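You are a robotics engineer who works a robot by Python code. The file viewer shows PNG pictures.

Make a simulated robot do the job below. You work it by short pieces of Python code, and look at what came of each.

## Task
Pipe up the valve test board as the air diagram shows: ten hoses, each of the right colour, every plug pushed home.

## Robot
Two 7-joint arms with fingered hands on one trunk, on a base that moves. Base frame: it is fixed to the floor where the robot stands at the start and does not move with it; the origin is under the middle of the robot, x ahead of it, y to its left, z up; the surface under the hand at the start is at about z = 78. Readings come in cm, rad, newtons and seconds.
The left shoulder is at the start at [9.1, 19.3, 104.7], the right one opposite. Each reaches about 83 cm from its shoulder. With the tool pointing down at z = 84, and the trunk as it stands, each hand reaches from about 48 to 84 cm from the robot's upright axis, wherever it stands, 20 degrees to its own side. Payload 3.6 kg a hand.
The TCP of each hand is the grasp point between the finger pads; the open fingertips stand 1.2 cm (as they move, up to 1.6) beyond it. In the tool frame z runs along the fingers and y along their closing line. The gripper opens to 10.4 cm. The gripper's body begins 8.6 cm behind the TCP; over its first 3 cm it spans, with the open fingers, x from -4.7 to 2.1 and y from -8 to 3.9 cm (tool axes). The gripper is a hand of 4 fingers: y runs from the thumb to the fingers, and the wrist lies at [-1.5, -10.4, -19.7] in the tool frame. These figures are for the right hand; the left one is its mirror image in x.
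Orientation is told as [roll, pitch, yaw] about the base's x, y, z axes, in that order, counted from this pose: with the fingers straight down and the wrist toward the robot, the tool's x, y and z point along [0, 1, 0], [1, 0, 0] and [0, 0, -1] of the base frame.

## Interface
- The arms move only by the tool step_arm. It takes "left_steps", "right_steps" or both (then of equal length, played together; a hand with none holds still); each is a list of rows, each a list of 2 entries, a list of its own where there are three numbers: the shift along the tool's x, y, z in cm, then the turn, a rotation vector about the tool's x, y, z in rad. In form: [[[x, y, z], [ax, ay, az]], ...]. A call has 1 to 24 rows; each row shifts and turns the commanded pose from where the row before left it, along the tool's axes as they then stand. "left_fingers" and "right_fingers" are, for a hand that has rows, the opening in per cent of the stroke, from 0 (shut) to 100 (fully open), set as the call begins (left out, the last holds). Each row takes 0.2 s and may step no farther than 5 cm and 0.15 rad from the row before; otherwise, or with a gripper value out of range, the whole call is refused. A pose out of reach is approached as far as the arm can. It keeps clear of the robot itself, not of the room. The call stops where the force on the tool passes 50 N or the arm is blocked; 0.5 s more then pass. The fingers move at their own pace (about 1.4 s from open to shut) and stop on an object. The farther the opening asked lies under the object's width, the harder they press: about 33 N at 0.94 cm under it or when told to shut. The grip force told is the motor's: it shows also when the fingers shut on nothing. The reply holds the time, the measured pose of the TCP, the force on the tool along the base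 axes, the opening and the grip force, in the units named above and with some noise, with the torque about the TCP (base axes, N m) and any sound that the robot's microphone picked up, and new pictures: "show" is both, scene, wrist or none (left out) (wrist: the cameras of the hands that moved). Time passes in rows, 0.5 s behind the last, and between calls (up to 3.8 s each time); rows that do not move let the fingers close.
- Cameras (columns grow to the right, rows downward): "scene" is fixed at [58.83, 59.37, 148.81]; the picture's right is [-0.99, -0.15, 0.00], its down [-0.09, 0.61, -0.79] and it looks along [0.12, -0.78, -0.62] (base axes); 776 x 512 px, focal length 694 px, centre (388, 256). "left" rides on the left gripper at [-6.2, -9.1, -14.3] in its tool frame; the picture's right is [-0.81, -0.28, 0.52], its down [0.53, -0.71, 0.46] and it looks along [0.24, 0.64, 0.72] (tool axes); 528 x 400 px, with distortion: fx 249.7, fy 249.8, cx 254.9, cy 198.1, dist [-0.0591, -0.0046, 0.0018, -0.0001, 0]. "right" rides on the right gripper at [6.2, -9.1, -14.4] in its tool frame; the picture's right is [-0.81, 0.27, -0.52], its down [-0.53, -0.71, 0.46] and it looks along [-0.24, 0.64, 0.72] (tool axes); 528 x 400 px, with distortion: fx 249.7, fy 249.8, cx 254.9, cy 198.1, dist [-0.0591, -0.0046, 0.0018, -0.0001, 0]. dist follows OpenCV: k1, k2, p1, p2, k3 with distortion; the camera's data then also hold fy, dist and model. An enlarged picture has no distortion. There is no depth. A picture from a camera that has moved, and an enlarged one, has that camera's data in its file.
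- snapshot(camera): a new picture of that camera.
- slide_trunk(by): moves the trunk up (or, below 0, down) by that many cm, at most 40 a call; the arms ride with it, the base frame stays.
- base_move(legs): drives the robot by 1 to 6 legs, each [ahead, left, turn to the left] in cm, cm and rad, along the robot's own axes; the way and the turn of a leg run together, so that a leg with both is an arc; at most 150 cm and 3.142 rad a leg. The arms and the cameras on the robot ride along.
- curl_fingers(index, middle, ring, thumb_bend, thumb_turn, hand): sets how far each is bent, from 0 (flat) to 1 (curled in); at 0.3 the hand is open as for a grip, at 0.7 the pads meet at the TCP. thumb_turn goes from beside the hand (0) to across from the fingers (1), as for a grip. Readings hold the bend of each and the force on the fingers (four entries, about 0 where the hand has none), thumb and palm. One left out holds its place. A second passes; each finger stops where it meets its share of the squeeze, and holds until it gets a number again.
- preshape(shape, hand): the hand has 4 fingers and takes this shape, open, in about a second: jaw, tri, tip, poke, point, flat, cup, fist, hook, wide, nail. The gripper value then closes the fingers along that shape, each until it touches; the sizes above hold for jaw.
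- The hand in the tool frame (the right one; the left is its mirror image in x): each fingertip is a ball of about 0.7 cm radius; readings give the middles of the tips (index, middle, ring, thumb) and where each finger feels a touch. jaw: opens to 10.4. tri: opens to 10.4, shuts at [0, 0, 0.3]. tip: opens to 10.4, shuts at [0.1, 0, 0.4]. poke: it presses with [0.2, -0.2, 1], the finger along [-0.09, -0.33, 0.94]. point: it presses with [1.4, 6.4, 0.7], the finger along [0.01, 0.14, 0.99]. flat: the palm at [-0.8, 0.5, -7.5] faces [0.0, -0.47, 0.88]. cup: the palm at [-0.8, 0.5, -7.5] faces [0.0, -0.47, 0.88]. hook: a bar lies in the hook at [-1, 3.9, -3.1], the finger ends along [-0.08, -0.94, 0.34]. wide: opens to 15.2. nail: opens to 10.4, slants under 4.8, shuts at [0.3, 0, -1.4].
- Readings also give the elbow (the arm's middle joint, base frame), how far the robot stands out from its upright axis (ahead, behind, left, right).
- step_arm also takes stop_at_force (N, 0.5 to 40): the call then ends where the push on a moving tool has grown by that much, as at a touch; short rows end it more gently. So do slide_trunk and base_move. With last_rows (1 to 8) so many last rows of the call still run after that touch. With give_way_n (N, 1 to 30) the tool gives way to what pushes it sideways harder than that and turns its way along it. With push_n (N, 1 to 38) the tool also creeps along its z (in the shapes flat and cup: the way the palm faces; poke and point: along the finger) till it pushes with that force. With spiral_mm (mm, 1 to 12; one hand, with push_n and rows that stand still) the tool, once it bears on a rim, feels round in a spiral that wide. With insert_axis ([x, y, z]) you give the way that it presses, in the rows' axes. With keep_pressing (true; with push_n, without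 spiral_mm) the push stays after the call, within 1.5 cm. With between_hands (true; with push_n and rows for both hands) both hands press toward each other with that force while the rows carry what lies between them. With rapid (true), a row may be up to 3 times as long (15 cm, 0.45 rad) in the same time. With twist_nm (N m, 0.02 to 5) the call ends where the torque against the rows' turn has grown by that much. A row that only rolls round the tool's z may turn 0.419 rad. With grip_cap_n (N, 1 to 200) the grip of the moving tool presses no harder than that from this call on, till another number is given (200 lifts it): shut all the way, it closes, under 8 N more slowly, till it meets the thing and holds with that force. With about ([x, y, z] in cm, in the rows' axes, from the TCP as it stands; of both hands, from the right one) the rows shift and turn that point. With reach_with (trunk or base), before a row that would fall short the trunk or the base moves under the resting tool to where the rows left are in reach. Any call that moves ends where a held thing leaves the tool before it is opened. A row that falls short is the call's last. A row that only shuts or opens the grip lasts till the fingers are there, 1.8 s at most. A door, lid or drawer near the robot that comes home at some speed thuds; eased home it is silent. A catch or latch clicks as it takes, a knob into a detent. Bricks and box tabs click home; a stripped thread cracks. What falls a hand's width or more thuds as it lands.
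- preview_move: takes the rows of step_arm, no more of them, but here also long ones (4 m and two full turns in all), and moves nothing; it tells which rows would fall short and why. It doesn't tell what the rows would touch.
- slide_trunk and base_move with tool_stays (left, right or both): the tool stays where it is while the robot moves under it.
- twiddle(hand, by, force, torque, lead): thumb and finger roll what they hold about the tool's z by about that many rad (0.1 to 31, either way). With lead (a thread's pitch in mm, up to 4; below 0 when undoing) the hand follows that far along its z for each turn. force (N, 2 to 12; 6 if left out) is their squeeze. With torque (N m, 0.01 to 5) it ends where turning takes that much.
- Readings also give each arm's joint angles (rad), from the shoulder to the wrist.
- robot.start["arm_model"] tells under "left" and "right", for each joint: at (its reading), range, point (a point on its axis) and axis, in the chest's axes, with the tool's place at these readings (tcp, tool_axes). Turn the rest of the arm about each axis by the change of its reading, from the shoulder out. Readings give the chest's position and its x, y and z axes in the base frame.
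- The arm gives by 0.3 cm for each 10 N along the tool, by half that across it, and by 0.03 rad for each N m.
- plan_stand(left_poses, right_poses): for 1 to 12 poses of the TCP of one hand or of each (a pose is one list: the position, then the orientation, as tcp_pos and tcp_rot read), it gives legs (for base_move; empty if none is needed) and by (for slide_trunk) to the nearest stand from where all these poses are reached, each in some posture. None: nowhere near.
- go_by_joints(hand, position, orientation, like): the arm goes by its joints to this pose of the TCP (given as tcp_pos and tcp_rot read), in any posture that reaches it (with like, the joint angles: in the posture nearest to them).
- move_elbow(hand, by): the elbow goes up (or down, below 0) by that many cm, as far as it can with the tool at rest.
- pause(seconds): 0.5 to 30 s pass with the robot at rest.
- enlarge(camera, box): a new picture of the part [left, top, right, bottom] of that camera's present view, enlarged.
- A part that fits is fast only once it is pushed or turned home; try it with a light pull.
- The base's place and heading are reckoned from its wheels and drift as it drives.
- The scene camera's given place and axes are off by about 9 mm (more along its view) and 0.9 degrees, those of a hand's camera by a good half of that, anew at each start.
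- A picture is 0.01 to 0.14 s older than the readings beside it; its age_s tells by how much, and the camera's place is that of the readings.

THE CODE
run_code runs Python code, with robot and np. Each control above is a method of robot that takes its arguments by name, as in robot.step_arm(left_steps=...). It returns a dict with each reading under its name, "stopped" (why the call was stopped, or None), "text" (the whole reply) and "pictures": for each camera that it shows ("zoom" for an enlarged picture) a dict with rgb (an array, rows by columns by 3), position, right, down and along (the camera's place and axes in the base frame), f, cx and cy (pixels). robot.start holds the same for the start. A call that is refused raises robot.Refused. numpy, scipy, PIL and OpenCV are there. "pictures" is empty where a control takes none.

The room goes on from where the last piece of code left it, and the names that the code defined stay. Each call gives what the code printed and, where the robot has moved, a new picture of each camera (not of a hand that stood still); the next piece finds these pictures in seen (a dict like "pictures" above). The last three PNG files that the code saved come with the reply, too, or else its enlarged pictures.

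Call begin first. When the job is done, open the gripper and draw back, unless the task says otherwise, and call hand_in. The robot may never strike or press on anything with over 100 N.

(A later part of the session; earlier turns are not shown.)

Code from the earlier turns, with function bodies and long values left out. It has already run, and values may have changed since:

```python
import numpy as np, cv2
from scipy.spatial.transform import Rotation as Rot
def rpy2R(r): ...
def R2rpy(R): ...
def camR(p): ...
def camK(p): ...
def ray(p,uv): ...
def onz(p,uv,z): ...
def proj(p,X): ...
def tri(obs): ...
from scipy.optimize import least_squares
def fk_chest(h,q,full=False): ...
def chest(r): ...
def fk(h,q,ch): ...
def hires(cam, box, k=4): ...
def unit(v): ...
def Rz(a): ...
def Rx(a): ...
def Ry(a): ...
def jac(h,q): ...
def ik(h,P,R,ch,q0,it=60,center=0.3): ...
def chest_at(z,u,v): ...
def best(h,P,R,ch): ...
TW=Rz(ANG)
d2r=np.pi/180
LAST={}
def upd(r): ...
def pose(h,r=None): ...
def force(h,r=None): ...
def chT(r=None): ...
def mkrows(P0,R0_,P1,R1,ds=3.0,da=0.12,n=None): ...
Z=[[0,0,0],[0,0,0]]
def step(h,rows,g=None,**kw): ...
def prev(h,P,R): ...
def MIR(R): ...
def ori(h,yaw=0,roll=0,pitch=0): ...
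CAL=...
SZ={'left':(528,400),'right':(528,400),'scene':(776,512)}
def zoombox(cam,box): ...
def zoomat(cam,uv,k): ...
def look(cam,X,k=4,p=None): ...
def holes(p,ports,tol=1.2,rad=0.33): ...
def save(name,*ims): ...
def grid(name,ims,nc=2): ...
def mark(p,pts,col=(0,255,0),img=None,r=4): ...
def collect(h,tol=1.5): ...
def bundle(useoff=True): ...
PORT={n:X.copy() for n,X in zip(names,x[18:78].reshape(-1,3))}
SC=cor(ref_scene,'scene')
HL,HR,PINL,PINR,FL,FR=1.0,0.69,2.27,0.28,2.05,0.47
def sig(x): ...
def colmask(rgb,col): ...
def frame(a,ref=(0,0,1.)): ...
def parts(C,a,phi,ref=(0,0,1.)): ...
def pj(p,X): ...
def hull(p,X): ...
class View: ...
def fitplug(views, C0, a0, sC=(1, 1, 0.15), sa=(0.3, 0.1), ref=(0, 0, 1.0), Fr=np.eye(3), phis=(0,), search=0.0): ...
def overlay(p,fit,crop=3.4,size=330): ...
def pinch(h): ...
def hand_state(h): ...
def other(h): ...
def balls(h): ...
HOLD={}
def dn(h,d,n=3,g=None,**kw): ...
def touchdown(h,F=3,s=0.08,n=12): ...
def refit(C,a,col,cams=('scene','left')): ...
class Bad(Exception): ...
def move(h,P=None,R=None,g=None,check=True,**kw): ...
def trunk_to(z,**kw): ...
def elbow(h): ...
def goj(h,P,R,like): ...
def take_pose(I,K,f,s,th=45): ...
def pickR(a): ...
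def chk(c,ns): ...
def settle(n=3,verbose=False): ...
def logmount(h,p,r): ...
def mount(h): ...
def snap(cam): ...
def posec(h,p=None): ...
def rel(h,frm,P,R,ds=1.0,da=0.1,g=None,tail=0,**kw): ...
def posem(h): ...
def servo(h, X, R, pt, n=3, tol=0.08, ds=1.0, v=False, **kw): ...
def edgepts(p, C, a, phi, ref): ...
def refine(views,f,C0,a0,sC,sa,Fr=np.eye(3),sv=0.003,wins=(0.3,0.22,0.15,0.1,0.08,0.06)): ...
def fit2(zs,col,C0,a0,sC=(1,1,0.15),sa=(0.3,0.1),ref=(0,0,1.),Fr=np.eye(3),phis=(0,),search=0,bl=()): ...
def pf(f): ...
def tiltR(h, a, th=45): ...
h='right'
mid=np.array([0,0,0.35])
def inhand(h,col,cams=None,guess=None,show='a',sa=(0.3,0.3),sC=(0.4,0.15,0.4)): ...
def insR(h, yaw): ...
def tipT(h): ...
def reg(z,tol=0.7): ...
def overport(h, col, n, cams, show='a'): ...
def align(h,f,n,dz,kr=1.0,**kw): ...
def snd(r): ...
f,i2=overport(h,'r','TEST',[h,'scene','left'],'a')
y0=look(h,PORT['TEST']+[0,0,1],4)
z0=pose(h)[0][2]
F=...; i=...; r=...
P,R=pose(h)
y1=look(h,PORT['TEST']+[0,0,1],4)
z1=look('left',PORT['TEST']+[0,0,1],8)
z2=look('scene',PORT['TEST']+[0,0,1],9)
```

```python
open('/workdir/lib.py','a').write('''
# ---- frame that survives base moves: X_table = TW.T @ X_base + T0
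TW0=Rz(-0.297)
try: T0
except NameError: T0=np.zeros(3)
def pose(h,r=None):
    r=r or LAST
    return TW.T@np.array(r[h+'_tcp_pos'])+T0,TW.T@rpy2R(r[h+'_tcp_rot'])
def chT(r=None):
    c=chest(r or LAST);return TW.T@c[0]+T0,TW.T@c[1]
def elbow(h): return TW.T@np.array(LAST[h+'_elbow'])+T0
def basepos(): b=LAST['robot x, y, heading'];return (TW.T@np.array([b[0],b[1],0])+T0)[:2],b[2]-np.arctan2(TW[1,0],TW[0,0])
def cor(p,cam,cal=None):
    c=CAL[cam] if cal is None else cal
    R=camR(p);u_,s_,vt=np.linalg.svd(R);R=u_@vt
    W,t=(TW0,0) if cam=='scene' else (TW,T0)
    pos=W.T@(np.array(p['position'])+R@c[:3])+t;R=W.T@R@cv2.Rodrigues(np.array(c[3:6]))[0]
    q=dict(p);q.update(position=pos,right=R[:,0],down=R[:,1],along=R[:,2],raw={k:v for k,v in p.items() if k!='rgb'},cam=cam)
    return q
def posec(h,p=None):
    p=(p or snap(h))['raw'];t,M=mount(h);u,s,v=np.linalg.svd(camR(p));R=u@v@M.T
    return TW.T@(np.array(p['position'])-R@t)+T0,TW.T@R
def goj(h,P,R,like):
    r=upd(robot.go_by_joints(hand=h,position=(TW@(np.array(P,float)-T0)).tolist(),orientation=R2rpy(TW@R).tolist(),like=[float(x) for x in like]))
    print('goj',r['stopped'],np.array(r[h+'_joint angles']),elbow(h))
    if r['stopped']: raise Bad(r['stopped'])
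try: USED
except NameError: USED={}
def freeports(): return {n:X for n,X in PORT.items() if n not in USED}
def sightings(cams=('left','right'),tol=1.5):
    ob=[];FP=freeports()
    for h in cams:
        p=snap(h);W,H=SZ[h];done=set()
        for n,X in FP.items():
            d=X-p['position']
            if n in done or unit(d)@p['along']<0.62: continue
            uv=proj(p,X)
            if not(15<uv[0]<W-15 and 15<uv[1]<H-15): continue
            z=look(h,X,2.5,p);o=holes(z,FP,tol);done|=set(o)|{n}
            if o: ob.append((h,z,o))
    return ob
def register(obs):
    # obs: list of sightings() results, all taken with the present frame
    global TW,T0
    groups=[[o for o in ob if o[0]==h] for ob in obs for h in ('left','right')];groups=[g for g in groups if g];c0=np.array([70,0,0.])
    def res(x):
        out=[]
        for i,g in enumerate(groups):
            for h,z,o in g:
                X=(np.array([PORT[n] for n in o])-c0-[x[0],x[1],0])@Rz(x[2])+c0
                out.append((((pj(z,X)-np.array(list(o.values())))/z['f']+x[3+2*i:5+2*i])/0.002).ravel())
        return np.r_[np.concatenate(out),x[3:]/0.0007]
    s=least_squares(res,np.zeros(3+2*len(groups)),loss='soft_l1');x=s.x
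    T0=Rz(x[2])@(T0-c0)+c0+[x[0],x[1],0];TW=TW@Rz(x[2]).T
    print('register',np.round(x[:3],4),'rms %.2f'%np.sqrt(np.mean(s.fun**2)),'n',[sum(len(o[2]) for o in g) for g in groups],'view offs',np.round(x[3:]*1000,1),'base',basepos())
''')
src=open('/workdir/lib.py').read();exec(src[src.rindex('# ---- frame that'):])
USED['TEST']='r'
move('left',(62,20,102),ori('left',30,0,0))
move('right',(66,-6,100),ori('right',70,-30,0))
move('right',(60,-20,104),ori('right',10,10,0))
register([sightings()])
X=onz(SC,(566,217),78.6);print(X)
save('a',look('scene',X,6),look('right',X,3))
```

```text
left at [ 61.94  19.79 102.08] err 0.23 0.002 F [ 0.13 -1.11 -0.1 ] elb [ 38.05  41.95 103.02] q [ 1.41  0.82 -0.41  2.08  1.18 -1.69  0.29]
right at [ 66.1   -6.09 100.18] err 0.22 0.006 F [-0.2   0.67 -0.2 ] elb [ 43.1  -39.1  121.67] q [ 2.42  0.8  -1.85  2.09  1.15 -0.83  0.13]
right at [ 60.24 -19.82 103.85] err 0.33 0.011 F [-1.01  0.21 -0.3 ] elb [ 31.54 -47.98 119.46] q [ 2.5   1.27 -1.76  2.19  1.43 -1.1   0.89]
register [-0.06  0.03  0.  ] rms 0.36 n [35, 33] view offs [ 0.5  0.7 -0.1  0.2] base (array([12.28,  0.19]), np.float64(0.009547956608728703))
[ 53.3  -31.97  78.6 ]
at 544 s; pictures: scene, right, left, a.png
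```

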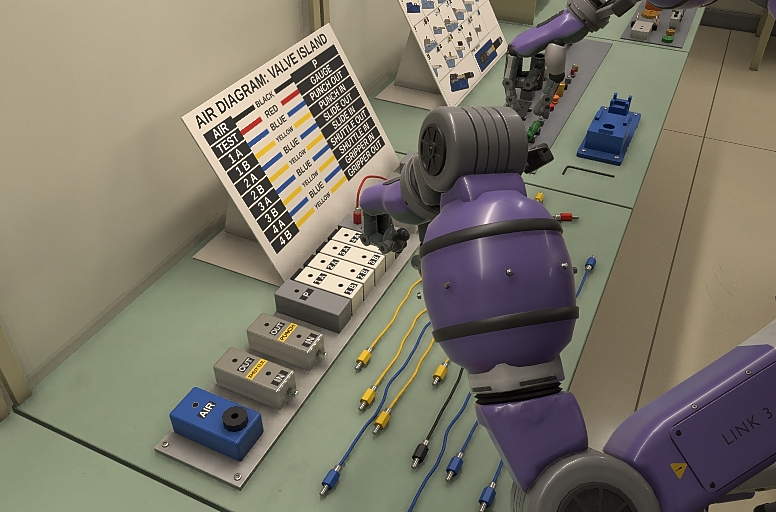

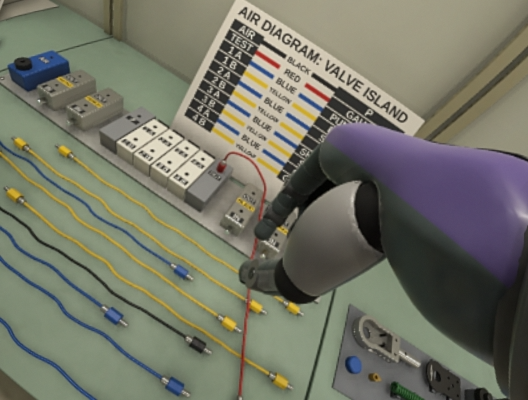

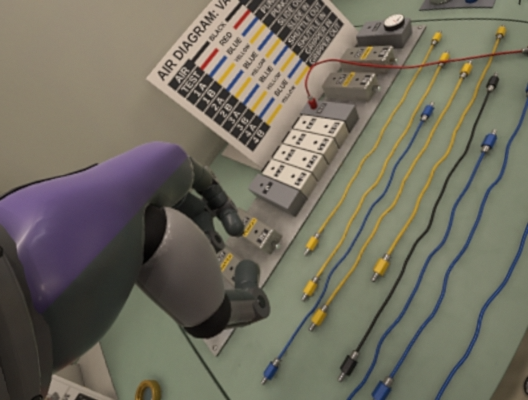

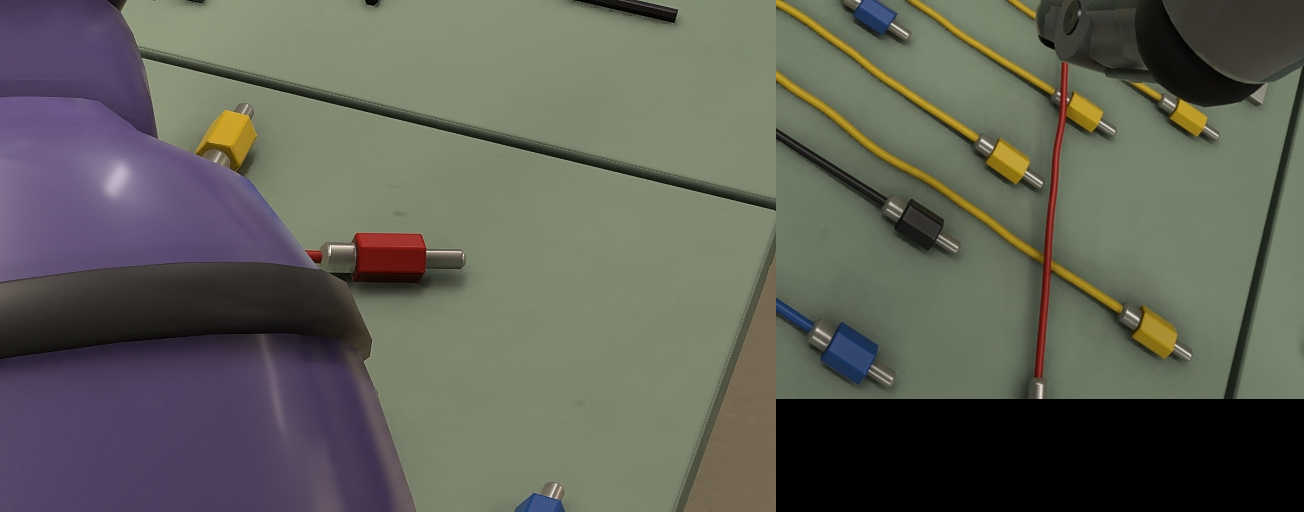

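```python
open('/workdir/lib.py','a').write('''
def base_to(v,u=12.3):
    (bu,bv),th=basepos();d=Rz(-th)[:2,:2]@np.array([u-bu,v-bv])
    r=upd(robot.base_move(legs=[[float(d[0]),float(d[1]),0.0]]));print('base',r['stopped'],basepos())
''')
src=open('/workdir/lib.py').read();exec(src[src.rindex('def base_to'):])
base_to(-17)
o1=sightings()
trunk_to(124)
move('right',(60,-28,100),ori('right',-10,15,0));move('left',(62,10,100),ori('left',15,15,0))
register([o1,sightings()])
C=np.array([53.3,-32,78.6])
f=fit2([look('right',C,4),look('left',C,7)],'r',C,(-.9,-.43,0),search=0.4);print(pf(f))
def pickR(h,a):
    # upright, ring finger toward the pin
    x=unit(a*[1,1,0])*(1 if h=='left' else -1);z=np.array([0,0,-1.]);return np.array([x,np.cross(z,x),z]).T
print(prev('right',C+[0,0,-1],pickR('right',f['a']))['text'])
save('a',overlay(look('right',C,4),f),overlay(look('left',C,7),f))
```

```text
base None (array([ 12.51, -18.07]), np.float64(0.012547956608728705))
trunk [9.95, -21.54, 124.12] None
right at [ 60.12 -28.   100.27] err 0.29 0.003 F [-0.86  1.1  -0.4 ] elb [ 37.85 -58.84 113.64] q [ 1.42  0.87 -1.13  2.24  0.7  -1.47  1.5 ]
left at [ 61.95   9.87 100.04] err 0.14 0.002 F [ 0.19  0.06 -0.5 ] elb [ 27.78  27.19 108.7 ] q [ 0.85  0.98 -0.26  1.87  1.24 -1.29  0.24]
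register [-0.1   0.36 -0.  ] rms 0.30 n [40, 24, 32, 16] view offs [ 0.7 -1.3 -0.9 -0.7 -0.3 -0.5  0.1 -0.4] base (array([ 12.38, -17.65]), np.float64(0.011233531719259449))
C [ 53.2  -31.74  78.61] a [-0.92 -0.39 -0.04] phi 0.22 inl [42.  0.] off [0. 0.]
every row is in reach
right fingertips at the last pose, as now bent (base frame): [[41.7, -48.1, 77.0], [40.6, -46.2, 82.1], [39.0, -46.1, 83.0], [41.4, -44.8, 77.1]]
at 551 s; pictures: scene, right, left, a.png
```

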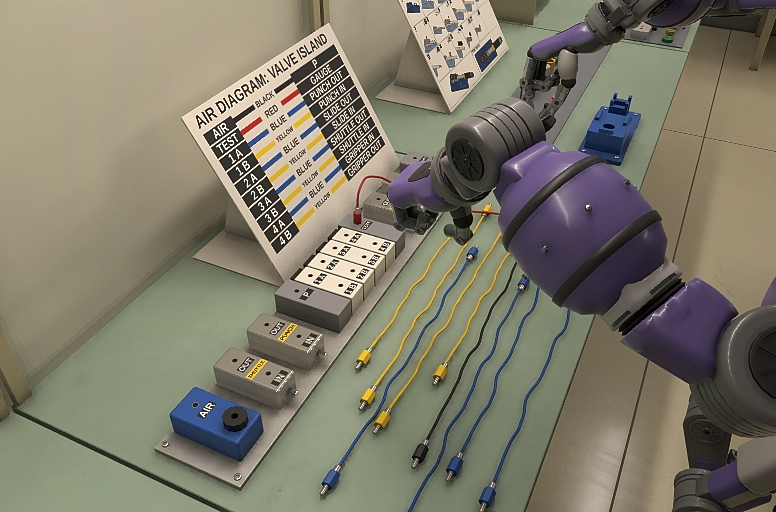

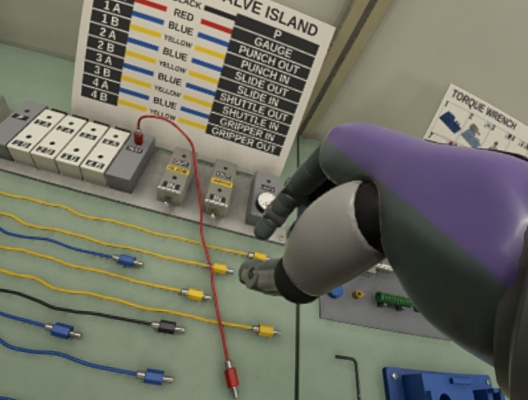

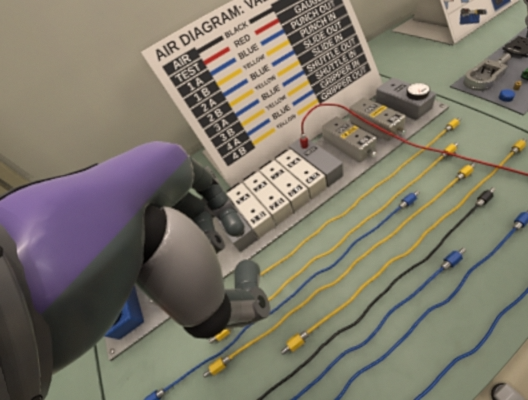

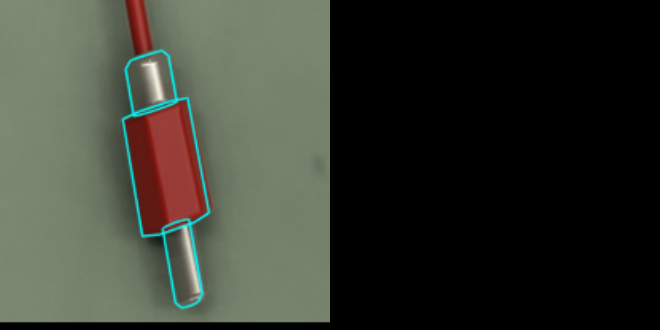

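```python
h='right'
upd(robot.preshape(shape='nail',hand=h));step(h,[Z],g=19)
NM={'right':np.array([0.27,0,-1.45]),'left':np.array([-0.27,0,-1.45])}
R=pickR(h,f['a']);G=f['C']+0.5*f['a']
move(h,G+[0,0,10]-R@NM[h],R)
move(h,G+[0,0,3]+1.0*f['a']-R@NM[h],R)
z=look(h,C,4.5);f=fit2([z],'r',f['C']*[1,1,0]+[0,0,78.6],f['a']*[1,1,0],sC=(.5,.5,.03),sa=(.2,.02),bl=balls(h));print(pf(f));o1=overlay(z,f)
R=pickR(h,f['a']);G=f['C']+0.5*f['a']
servo(h,G+[0,0,0.6],R,NM[h],n=3);hand_state(h)
r=touchdown(h,2.5);hand_state(h);print(r.get(h+'_touch'))
r=step(h,[Z]*8,g=0,grip_cap_n=5,push_n=3);hand_state(h);print(r.get(h+'_touch'),r['stopped'])
y0=look(h,pinch(h),7)
r=dn(h,(0,0,0.5),0);r=dn(h,(0,0,0.6),3);hand_state(h);print(r.get(h+'_touch'),r['stopped'])
y1=look(h,pinch(h),7)
for i in range(4):
    r=upd(robot.pause(seconds=10));hand_state(h);print(r.get(h+'_touch'))
y2=look(h,pinch(h),7)
save('a',o1,y0,y1,y2)
```

```text
right at [ 52.47 -32.08  86.78] err 0.36 0.004 F [-0.43  0.71  0.2 ] elb [ 43.15 -51.41 111.71] q [ 1.51  0.59 -1.68  2.04  0.8  -2.02  2.64]
right at [ 51.53 -32.35  80.38] err 0.29 0.004 F [ 0.12 -0.38 -0.3 ] elb [ 41.83 -50.9  109.05] q [ 1.42  0.56 -1.76  1.92  0.68 -1.9   2.66]
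C [ 53.19 -31.6   78.6 ] a [-0.92 -0.4  -0.  ] phi 0.16 inl [51.] off [0.]
right pinch [ 52.75 -31.72  79.22] w 2.06 gf 0.1 ff [0.1, 0.0, 0.1, 0.0, 0.0, 0.0] F [-0.96 -0.29 -0.5 ] tips [0.26, 1.7, -1.4] [0.21, -1.83, -1.54]
right pinch [ 52.62 -31.8   78.77] w 2.03 gf 0.1 ff [3.3, 0.1, 0.0, 0.1, 0.0, 0.0] F [ 0.25 -1.08  3.05] tips [0.26, 1.7, -1.4] [0.21, -1.83, -1.54]
[[0.65, 1.3, -0.69], None, None, None]
right pinch [ 52.68 -31.61  78.76] w 1.15 gf 5.2 ff [5.9, 0.0, 0.0, 0.1, 4.3, 0.0] F [ 0.2  -0.43  2.73] tips [0.37, 1.19, -1.39] [0.27, -1.39, -1.59]
[[0.45, 0.85, -1.12], None, None, [0.35, -0.84, -1.42]] None
right pinch [ 52.77 -31.78  79.6 ] w 1.13 gf 5.3 ff [3.5, 0.0, 0.1, 0.0, 3.2, 0.1] F [-0.2  -0.02 -0.19] tips [0.37, 1.19, -1.39] [0.33, -1.36, -1.45]
[[0.31, 0.68, -1.4], None, None, [0.29, -0.85, -1.34]] None
right pinch [ 52.72 -31.78  79.58] w 0.96 gf 4.9 ff [4.9, 0.0, 0.1, 0.1, 4.5, 0.1] F [ 0.06 -0.01 -0.14] tips [0.3, 1.16, -1.37] [0.33, -1.36, -1.45]
[[0.31, 0.61, -1.41], None, None, [0.33, -0.72, -1.27]]
right pinch [ 52.82 -31.69  79.6 ] w 0.85 gf 5.2 ff [4.4, 0.0, 0.0, 0.0, 4.5, 0.1] F [ 0.06 -0.12 -0.21] tips [0.5, 0.99, -1.35] [0.39, -1.27, -1.52]
[[0.46, 0.47, -1.36], None, None, [0.39, -0.85, -1.33]]
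right pinch [ 52.77 -31.7   79.6 ] w 0.82 gf 5.5 ff [3.9, 0.1, 0.0, 0.1, 3.8, 0.1] F [-0.02  0.02 -0.18] tips [0.5, 0.99, -1.35] [0.28, -1.29, -1.51]
[[0.44, 0.5, -1.27], None, None, [0.3, -0.81, -1.4]]
right pinch [ 52.74 -31.64  79.6 ] w 0.79 gf 4.5 ff [3.9, 0.0, 0.0, 0.0, 3.7, 0.1] F [-0.04 -0.02 -0.09] tips [0.5, 0.99, -1.35] [0.27, -1.43, -1.51]
[[0.32, 0.43, -1.32], None, None, [0.28, -0.94, -1.43]]
at 608 s; pictures: scene, right, a.png
```

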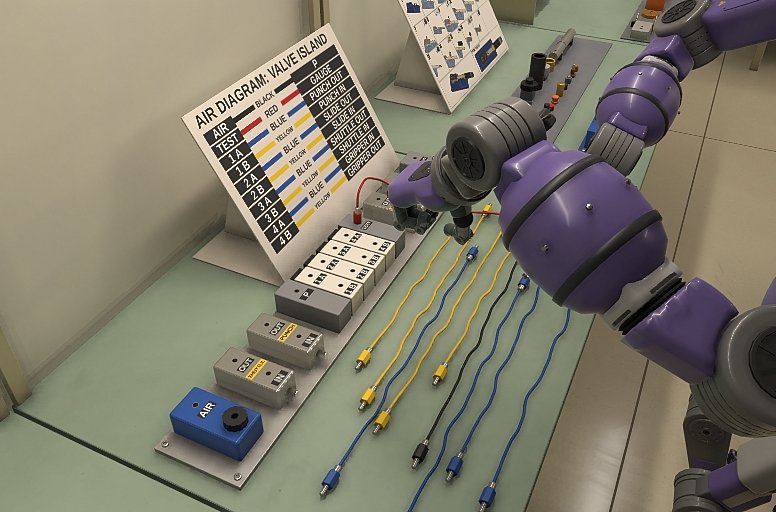

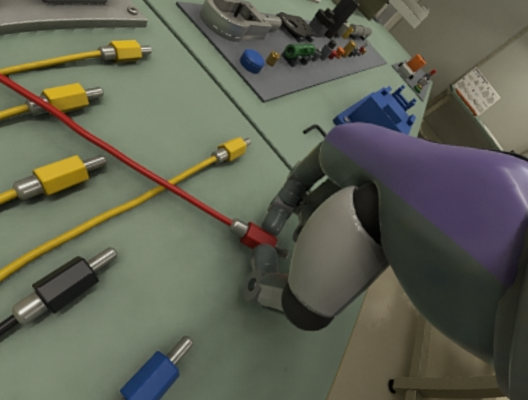

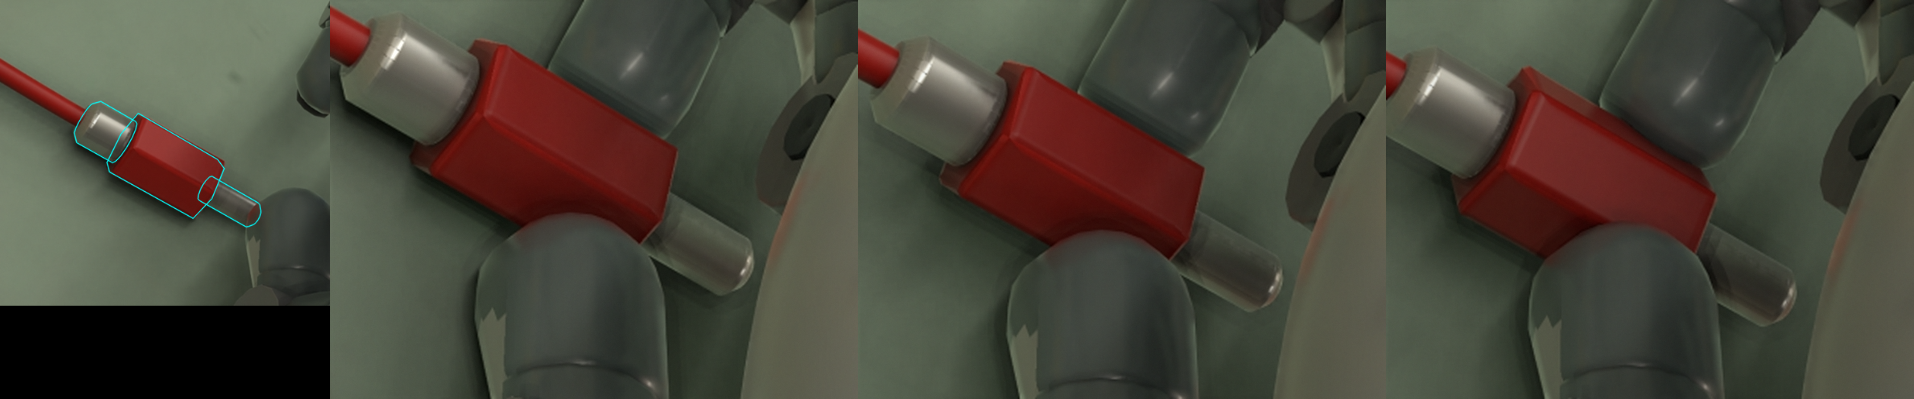

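```python
K='right';I='left'
HOLD[K]=(NM[K]+[0.45,-0.1,0.1],np.array([-1.,0,0]))
Hc=np.array([63,-25,93.]);RK=ori(K,0,90,0)
move(K,pose(K)[0]+[2,1,6],None,ds=1.2)
move(K,(59,-28,89),ori(K,-30,45,0),ds=1.2,da=0.08)
move(K,Hc-RK@HOLD[K][0],RK,ds=1.2,da=0.08);hand_state(K)
upd(robot.preshape(shape='tip',hand=I));step(I,[Z],g=20)
RI=ori(I,120,-45,0)
Pv=Hc+[0,0,3.2]-6*RI[:,2]
print(prev(I,Pv,RI)['text'])
move(I,(58,-8,101),ori(I,80,-25,0))
move(I,Pv,RI)
f,ims=inhand(K,'r',[K,I],sa=(0.2,0.2))
```

```text
right at [ 54.32 -30.8   84.19] err 0.25 0.000 F [ 0.25 -0.13  0.1 ] elb [ 43.25 -49.68 110.47] q [ 1.48  0.52 -1.68  1.9   0.74 -1.96  2.59]
right at [ 59.21 -28.07  89.1 ] err 0.25 0.005 F [0.46 0.56 0.5 ] elb [ 34.42 -61.56 113.16] q [ 1.43  1.   -1.8   2.18 -0.14 -1.    2.65]
right at [ 62.98 -23.77  92.33] err 0.18 0.009 F [ 0.54 -0.04 -0.7 ] elb [ 27.74 -55.12 100.06] q [ 0.67  0.69 -0.71  1.49 -0.35  0.48  2.61]
right pinch [ 62.81 -25.19  92.69] w 0.78 gf 4.6 ff [4.4, 0.0, 0.0, 0.0, 4.3, 0.0] F [ 0.54 -0.04 -0.7 ] tips [0.5, 0.99, -1.35] [0.23, -1.32, -1.48]
every row is in reach
left fingertips at the last pose, as now bent (base frame): [[49.2, -40.6, 100.4], [48.4, -37.3, 104.7], [49.0, -37.5, 106.3], [51.4, -38.6, 100.5]]
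left at [ 57.86  -7.77 101.23] err 0.35 0.005 F [-0.7  -0.11 -0.2 ] elb [ 34.52  22.32 106.79] q [ 1.08  0.77 -0.66  2.21  1.07 -1.32 -0.51]
left at [ 59.65 -23.01 100.23] err 0.41 0.007 F [ 0.11 -0.7   0.3 ] elb [ 38.88  14.68 104.58] q [ 1.16  0.49 -0.87  1.96  1.23 -1.06 -1.31]
inhand C [ 0.83 -0.14 -1.01] a [-1.   -0.   -0.06] theta -93.3 tip [-1.47 -0.15 -1.14] phi -0.18 [47. 44.] [0.   0.04]
at 623 s; pictures: scene, right, left, a.png
```

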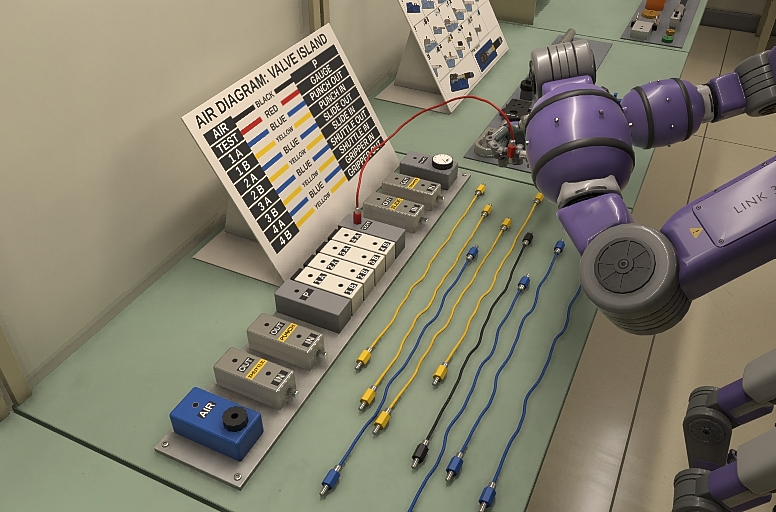

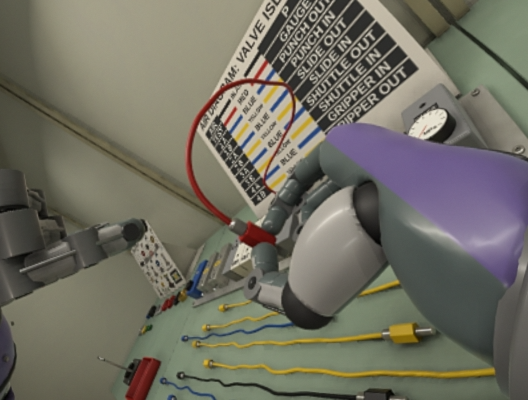

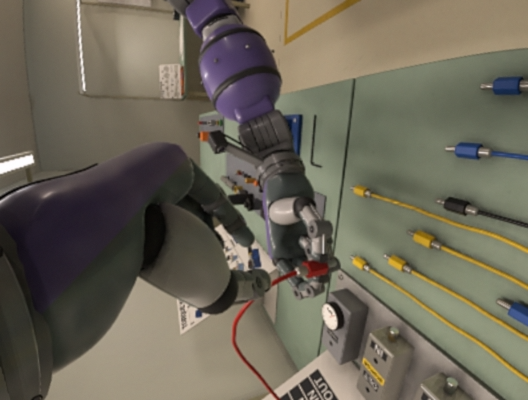

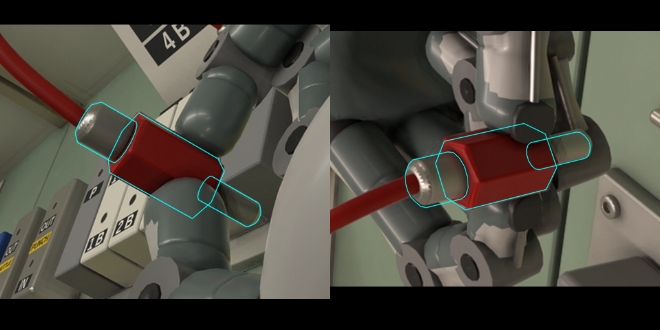

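```python
open('/workdir/lib.py','a').write('''
MID=np.array([0,0,0.35])
NM={'right':np.array([0.27,0,-1.45]),'left':np.array([-0.27,0,-1.45])}
def pickR(h,a):
    x=unit(np.array(a)*[1,1,0])*(1 if h=='left' else -1);z=np.array([0,0,-1.]);return np.array([x,np.cross(z,x),z]).T
def take_pose(I,K,f,s,th=45,want=112):
    a,e1,e2=frame(f['a'],f['ref']);RK=pose(K)[1];w=-RK[:,2];t=-RK[:,1];best=None
    for k in range(6):
        g=f['phi']+k*np.pi/3;n=np.cos(g)*e1+np.sin(g)*e2      # the body comes over a corner
        ang=np.arctan2(n@t,n@w)/d2r
        if best is None or abs(ang-want)<abs(best[0]-want): best=(ang,n)
    ang,n=best;z=np.cos(th*d2r)*a-np.sin(th*d2r)*n
    x=(np.sin(th*d2r)*a+np.cos(th*d2r)*n)*(1 if I=='right' else -1)
    return f['C']+s*a,np.array([x,np.cross(z,x),z]).T,ang
def insR(h,yaw):
    R=ori(h,yaw,-45,0);a=R@HOLD[h][1];d=np.array([0,0,-1.]);ax=np.cross(a,d)
    return Rot.from_rotvec(unit(ax)*np.arccos(np.clip(a@d,-1,1))).as_matrix()@R
def tipT(h): return HOLD[h][0]+PINL*HOLD[h][1]
def snd(r): return [l for l in r['text'].split('\\n') if l.startswith('heard')]
def ff(h): x=LAST[h+'_finger forces'];return x[0],x[4]
''')
src=open('/workdir/lib.py').read();exec(src[src.rindex('MID=np.array'):])
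G,R,ang=take_pose(I,K,f,-0.55);print(G,ang,R2rpy(R))
servo(I,G-2.2*R[:,2],R,MID,n=1)
z1=look(I,G,4.5);z2=look(K,G,4.5)
f=fit2([z1,z2],'r',f['C'],f['a'],sC=(.25,.25,.25),sa=(.08,.08),ref=f['ref'],phis=(f['phi'],),bl=balls(I)+balls(K));print(pf(f))
i1=[overlay(z,f) for z in (z1,z2)]
G,R2,ang=take_pose(I,K,f,-0.55)
servo(I,G,R,MID,n=3,ds=0.5,v=True,stop_at_force=3);hand_state(I);hand_state(K)
i2=[overlay(look(c,G,4.5),f) for c in (I,K)]
save('a',*i1,*i2)
```

```text
[ 62.84 -24.81  93.83] 109.48365379793307 [ 0.8  -0.05 -1.92]
C [ 62.85 -24.79  93.22] a [-0.   -0.06 -1.  ] phi -0.20 inl [35. 43.] off [0.   0.02]
  servo e [ 1.58 -0.53 -1.68] 0.003 cam-read [-0.15  0.08  0.2 ]
  servo e [ 0.09  0.06 -0.1 ] 0.005 cam-read [ 0.02  0.05 -0.18]
  servo e [-0.05 -0.11  0.04] 0.005 cam-read [-0.03  0.06 -0.2 ]
  servo e [0.01 0.06 0.02] 0.005 cam-read [-0.16 -0.01 -0.06]
left pinch [ 62.97 -24.76  93.75] w 1.91 gf 0.1 ff [0.0, 0.0, 0.0, 0.0, 0.0, 0.0] F [0.26 0.18 0.2 ] tips [-0.02, 1.72, 0.42] [0.03, -1.84, 0.35]
right pinch [ 62.84 -25.22  92.57] w 0.87 gf 4.7 ff [4.3, 0.1, 0.1, 0.0, 4.9, 0.0] F [ 0.21 -0.35 -0.4 ] tips [0.31, 1.03, -1.41] [0.23, -1.32, -1.48]
at 627 s; pictures: scene, left, a.png
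```

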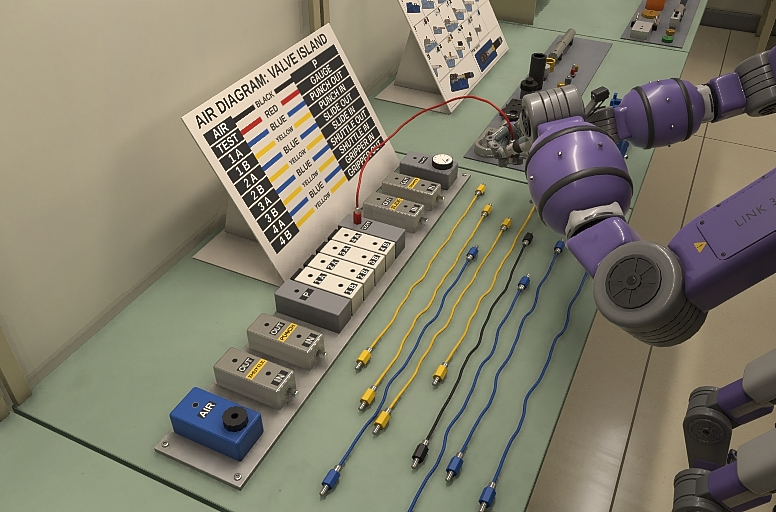

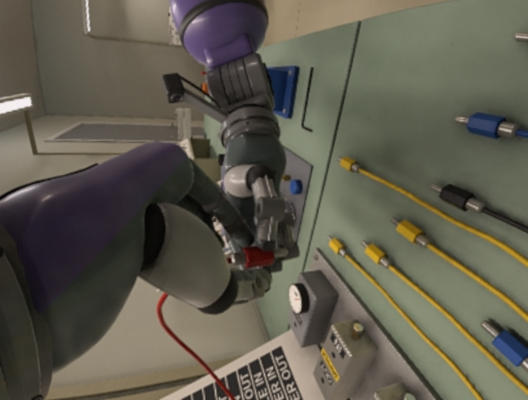

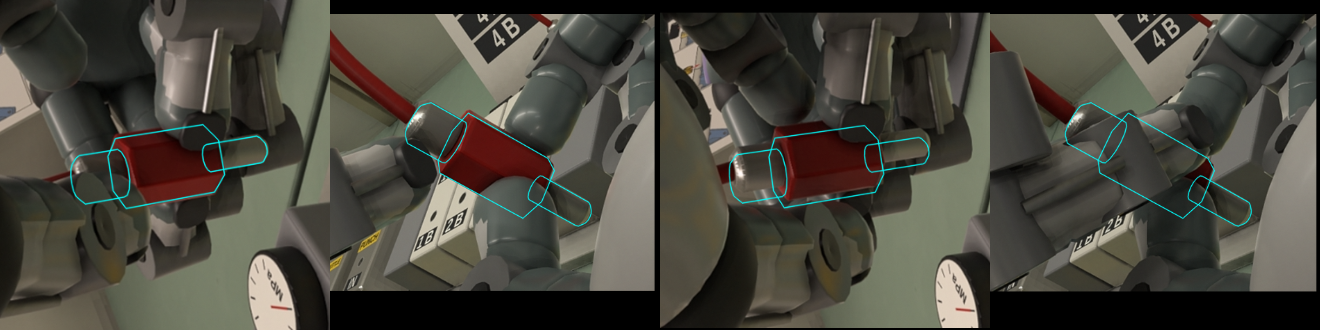

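```python
z1=look(I,G,4.5);z2=look(K,G,4.5)
f2=fit2([z1,z2],'r',f['C'],f['a'],sC=(.2,.2,.2),sa=(.2,.2),ref=f['ref'],phis=(f['phi'],),bl=balls(I)+balls(K));print(pf(f2))
i1=[overlay(z,f2) for z in (z1,z2)]
P,Rr=posec(I,z1);G2=f2['C']-0.55*f2['a'];e=Rr.T@(G2-P)-MID;print('offset in tool',e,'a',Rr.T@f2['a'])
if np.linalg.norm(e)>0.12: step(I,[[(0.8*e).tolist(),[0,0,0]]])
r=step(I,[Z]*6,g=0,grip_cap_n=5);hand_state(I);print(r.get(I+'_touch'));hand_state(K)
assert min(ff(I))>1.5
step(K,[Z]*2,g=24);hand_state(I)
P,Rk=pose(K);move(K,P-5*Rk[:,2]+[0,0,-0.5],Rk,ds=1.0);hand_state(I)
HOLD[I]=(MID+0.55*unit([-1,0,1]),unit([-1,0,1]))
f,i2=inhand(I,'r',[I,K],show=None,sa=(.2,.2))
save('a',*i1,*i2)
```

```text
C [ 62.74 -24.88  93.18] a [-0.02 -0.04 -1.  ] phi -0.21 inl [43. 14.] off [0.   0.03]
offset in tool [ 0.01  0.04 -0.01] a [-0.71 -0.01  0.7 ]
left pinch [ 62.93 -24.77  93.78] w 0.93 gf 5.1 ff [4.7, 0.0, 0.0, 0.1, 5.1, 0.0] F [0.26 0.11 0.1 ] tips [-0.02, 1.18, 0.35] [0.05, -1.25, 0.33]
[[-0.06, 0.68, 0.23], None, None, [0.03, -0.71, 0.36]]
right pinch [ 62.81 -25.22  92.62] w 0.88 gf 4.6 ff [4.1, 0.0, 0.1, 0.0, 4.6, 0.1] F [-0.29 -0.07  0.05] tips [0.41, 0.99, -1.4] [0.23, -1.32, -1.48]
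left pinch [ 62.92 -24.78  93.78] w 0.92 gf 4.8 ff [4.8, 0.1, 0.0, 0.0, 4.8, 0.0] F [ 0.16  0.32 -0.07] tips [-0.02, 1.18, 0.35] [0.05, -1.25, 0.33]
right at [ 62.95 -28.93  91.79] err 0.16 0.003 F [ 0.07  0.12 -1.  ] elb [ 26.7  -56.84 101.03] q [ 0.65  0.75 -0.67  1.41 -0.3   0.62  2.59]
left pinch [ 62.92 -24.78  93.77] w 0.92 gf 5.0 ff [4.8, 0.0, 0.0, 0.1, 4.9, 0.1] F [ 0.38  0.12 -0.4 ] tips [-0.02, 1.18, 0.35] [0.05, -1.25, 0.33]
inhand C [-0.36  0.1   0.77] a [-0.73 -0.02  0.68] theta 47.1 tip [-2.04  0.05  2.33] phi 0.00 [43. 35.] [0.   0.05]
at 632 s; pictures: scene, right, left, a.png
```

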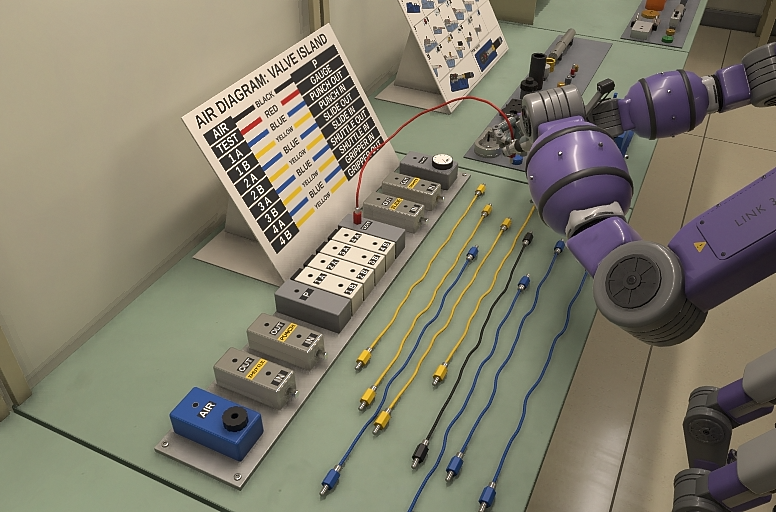

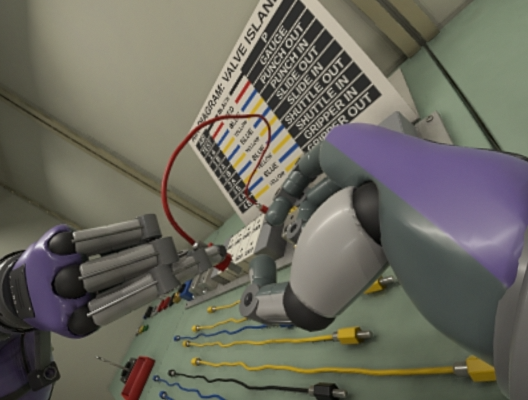

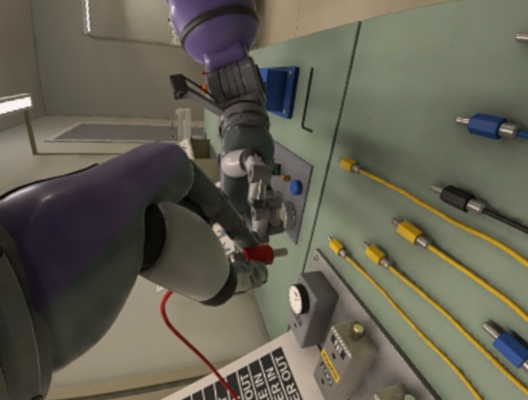

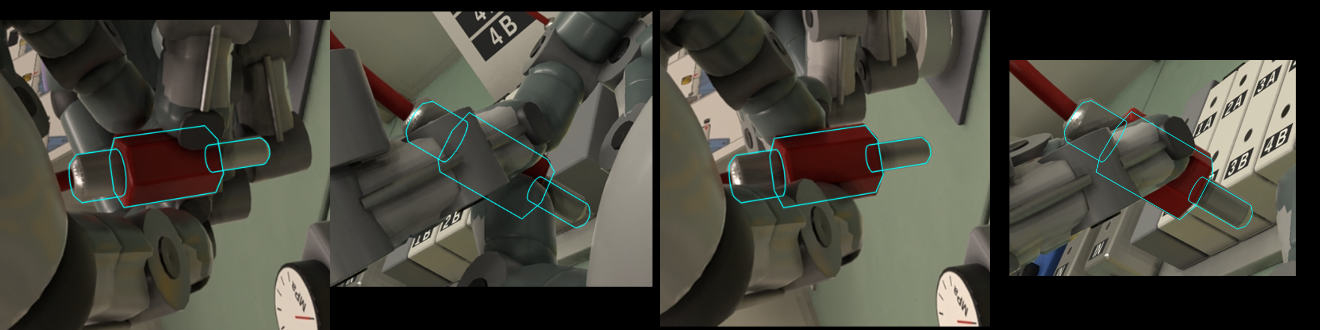

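```python
s=open('/workdir/lib.py').read().replace("""    o=holes(z,PORT,tol)
    if not o: return z,None""","""    o=holes(z,freeports(),tol)
    if not o: return z,None""");open('/workdir/lib.py','w').write(s)
exec(s[s.rindex('def reg('):s.rindex('def overport')])
n='GAUGE';Pt=PORT[n]
step(I,[Z],g=0,grip_cap_n=6)
move(K,(62,-44,96),ori(K,10,60,0))
trunk_to(114,tool_stays='both')
R=insR(I,100)
move(K,(66,-54,97),ori(K,70,-10,0))
move(K,Pt+[-14,-22,12],ori(K,100,-55,0))
move(I,Pt+[-6,0,7]-R@tipT(I),R,ds=1.5)
move(I,Pt+[0,0,3]-R@tipT(I),R,ds=1.5)
servo(I,Pt+[0,0,1.2],R,tipT(I),n=1);hand_state(I)
f,i1=overport(I,'r',n,[I,K],None)
align(I,f,n,0.7)
f,i2=overport(I,'r',n,[I,K],None)
save('a',*i1,*i2)
```

```text
right at [ 61.83 -43.82  96.02] err 0.25 0.001 F [ 0.21 -0.35 -0.8 ] elb [ 27.28 -65.19 113.2 ] q [ 0.96  1.2  -0.86  1.43 -0.58  0.82  2.8 ]
trunk [12.51, -22.17, 113.88] None
right at [ 66.02 -53.85  96.95] err 0.16 0.003 F [ 1.01 -0.21  0.2 ] elb [ 32.78 -65.44 109.17] q [ 1.66  1.23 -0.83  1.47 -1.28  1.39  2.06]
right at [ 69.33 -54.96  94.77] err 0.19 0.007 F [-0.22  0.04 -0.1 ] elb [ 27.54 -66.93 108.  ] q [ 1.18  1.37 -0.64  1.5  -0.75  0.95  0.76]
left at [ 76.8  -32.42  92.85] err 0.36 0.006 F [-0.69  0.21 -0.1 ] elb [47.43  0.48 97.72] q [ 1.54  0.02 -0.86  1.32  0.86 -0.97 -1.12]
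left at [ 83.11 -32.85  88.55] err 0.26 0.004 F [0.83 0.36 0.3 ] elb [ 49.05  -2.66 101.68] q [ 1.69 -0.07 -1.01  0.83  1.19 -0.71 -1.43]
left pinch [ 83.19 -32.72  86.46] w 0.84 gf 6.2 ff [5.2, 0.0, 0.0, 0.0, 5.2, 0.0] F [0.1  0.35 0.3 ] tips [-0.09, 1.21, 0.43] [-0.04, -1.22, 0.28]
tip-port [-0.02 -0.01  1.22] a [-0.03  0.03 -1.  ] inl [43. 36.] off [0.   0.04] reg [True, True] dP [-0.   -0.08  0.2 ] HOLD [-0.38  0.09  0.75] [-0.75 -0.04  0.66]
tip-port [0.1  0.2  0.68] a [-0.    0.01 -1.  ] inl [44. 37.] off [0.   0.07] reg [True, True] dP [ 0.01 -0.07  0.24] HOLD [-0.36  0.11  0.78] [-0.76 -0.05  0.65]
at 648 s; pictures: scene, right, left, a.png
```

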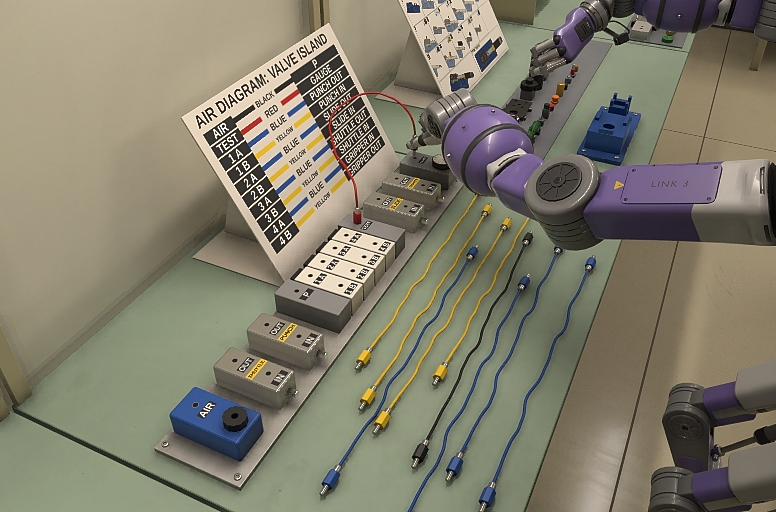

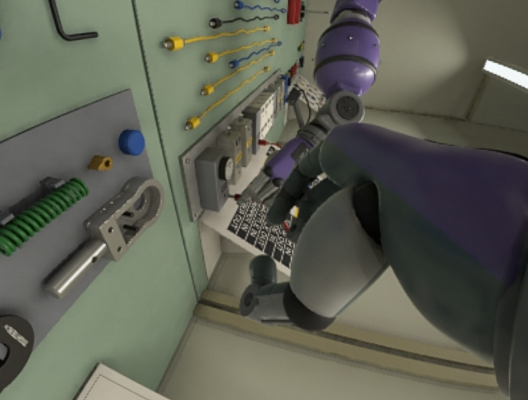

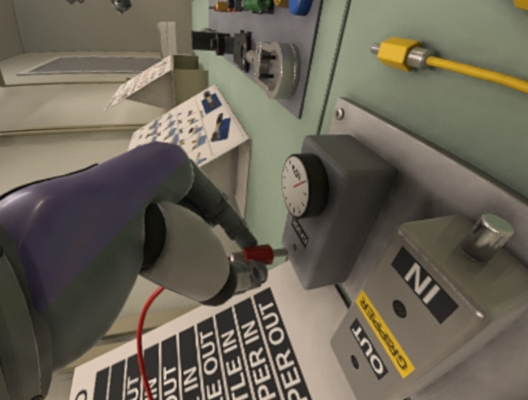

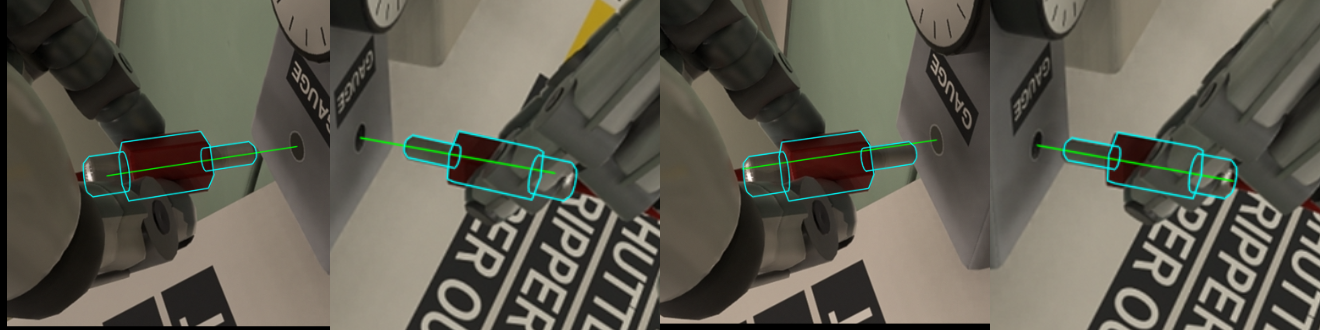

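```python
open('/workdir/lib.py','a').write('''
def fine(h,col,n,cams,f=None,dz=0.4,tol=0.1,it=5):
    ims=[]
    for i in range(it):
        if f is not None:
            e=f['tip']-PORT[n];tilt=np.linalg.norm(f['a'][:2])
            if np.linalg.norm(e[:2])<tol and tilt<0.06 and e[2]<dz+0.3: return f,ims
            if tilt>0.04 or np.linalg.norm(e[:2])>0.5: align(h,f,n,max(dz,0.6))
            else: dn(h,(-0.75*e[0],-0.75*e[1],dz-e[2]),0)
        f,ims=overport(h,col,n,cams,None)
    e=f['tip']-PORT[n]
    if np.linalg.norm(e[:2])>0.17: save('a',*ims);raise Bad('not aligned')
    return f,ims
def push(h,n,f,grip=13):
    z0=pose(h)[0][2]-(f['tip']-PORT[n])[2];tight=False;snapd=0;log=[]
    for i in range(30):
        r=dn(h,(0,0,-0.15),2);F=force(h);d=z0-pose(h)[0][2];log.append('%.2f:%.1f%s'%(d,F[2],'*' if snd(r) else ''))
        if r['stopped']: print(log);raise Bad(r['stopped'])
        if any('snap' in s for s in snd(r)): snapd+=1
        elif snd(r): print(snd(r))
        if not tight:
            if d>0.42:
                step(h,[Z]*3,g=0,grip_cap_n=grip);tight=True;log.append('grip')
            elif F[2]>4.5 and d<0.25:
                print(log);dn(h,(0,0,0.8),1);raise Bad('pin on the rim')
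        if snapd and F[2]>11.5: break
        if snapd and d>1.55: break
        if F[2]>18 or d>2.0: break
    print('push',' '.join(log),'F',F,'snap',snapd)
    return snapd
def letgo(h,pull=2.5):
    for i in range(14):
        F=force(h)
        if F[2]<-pull: break
        r=dn(h,(0,0,float(np.clip(0.035*(F[2]+pull)+0.04,0.08,0.3))),2)
        if snd(r): print(snd(r))
    print('pull',force(h),pinch(h));step(h,[Z]*2,g=17)
def back(h,d=6,up=3.5):
    P,R=pose(h);l=unit(-R[:,2]*[1,1,0])
    move(h,P+1.3*l+[0,0,0.7],R,quiet=True);move(h,P+d*l+[0,0,up],R,ds=1.5,quiet=True)
def seat(n,col,cams):
    zs=[reg(look(c,PORT[n]+[0,0,1],9 if c=='scene' else 4 if i==0 else 6))[0] for i,c in enumerate(cams)]
    f=fit2(zs,col,PORT[n]+[0,0,1.0],(0,0,-1),sC=(.05,.05,.4),sa=(.03,.03),ref=(1.,0,0),phis=(0,.35,.7),bl=balls('left')+balls('right'))
    print('seat',n,'hex centre over the port',f['C']-PORT[n],f['inl'])
    return f,[overlay(z,dict(f,C=f['C']+[0,0,0]),crop=3) for z in zs],zs
''')
src=open('/workdir/lib.py').read();exec(src[src.rindex('def fine('):])
f,ims=fine(I,'r',n,[I,K],f)
ok=push(I,n,f)
if ok:
    letgo(I);back(I);USED[n]='r'
    f,i2,zs=seat(n,'r',[I,K]);save('a',*ims,*i2)
```

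```text
tip-port [0.13 0.06 0.44] a [-0.02  0.02 -1.  ] inl [45. 35.] off [0.   0.01] reg [True, True] dP [0.09 0.03 0.11] HOLD [-0.36  0.11  0.76] [-0.77 -0.06  0.64]
tip-port [-0.03 -0.04  0.35] a [-0.    0.01 -1.  ] inl [42. 33.] off [0.   0.04] reg [True, True] dP [0.13 0.06 0.11] HOLD [-0.33  0.16  0.84] [-0.76 -0.05  0.65]
push -0.27:-0.4 -0.30:-0.3 0.00:0.0 0.06:0.5 0.10:1.3 0.28:2.5 0.34:3.5 0.47:2.8 grip 0.58:4.2 0.70:5.1 0.72:6.9 0.80:8.7 0.85:9.6 0.93:10.6 1.00:11.9 1.23:9.9* 1.26:12.0 F [-1.7   1.05 12.04] snap 1
pull [ 0.28  1.31 -2.94] [ 83.3  -32.68  84.43]
seat GAUGE hex centre over the port [-0.05 -0.07  1.05] [38. 48.]
at 671 s; pictures: scene, left, a.png
```

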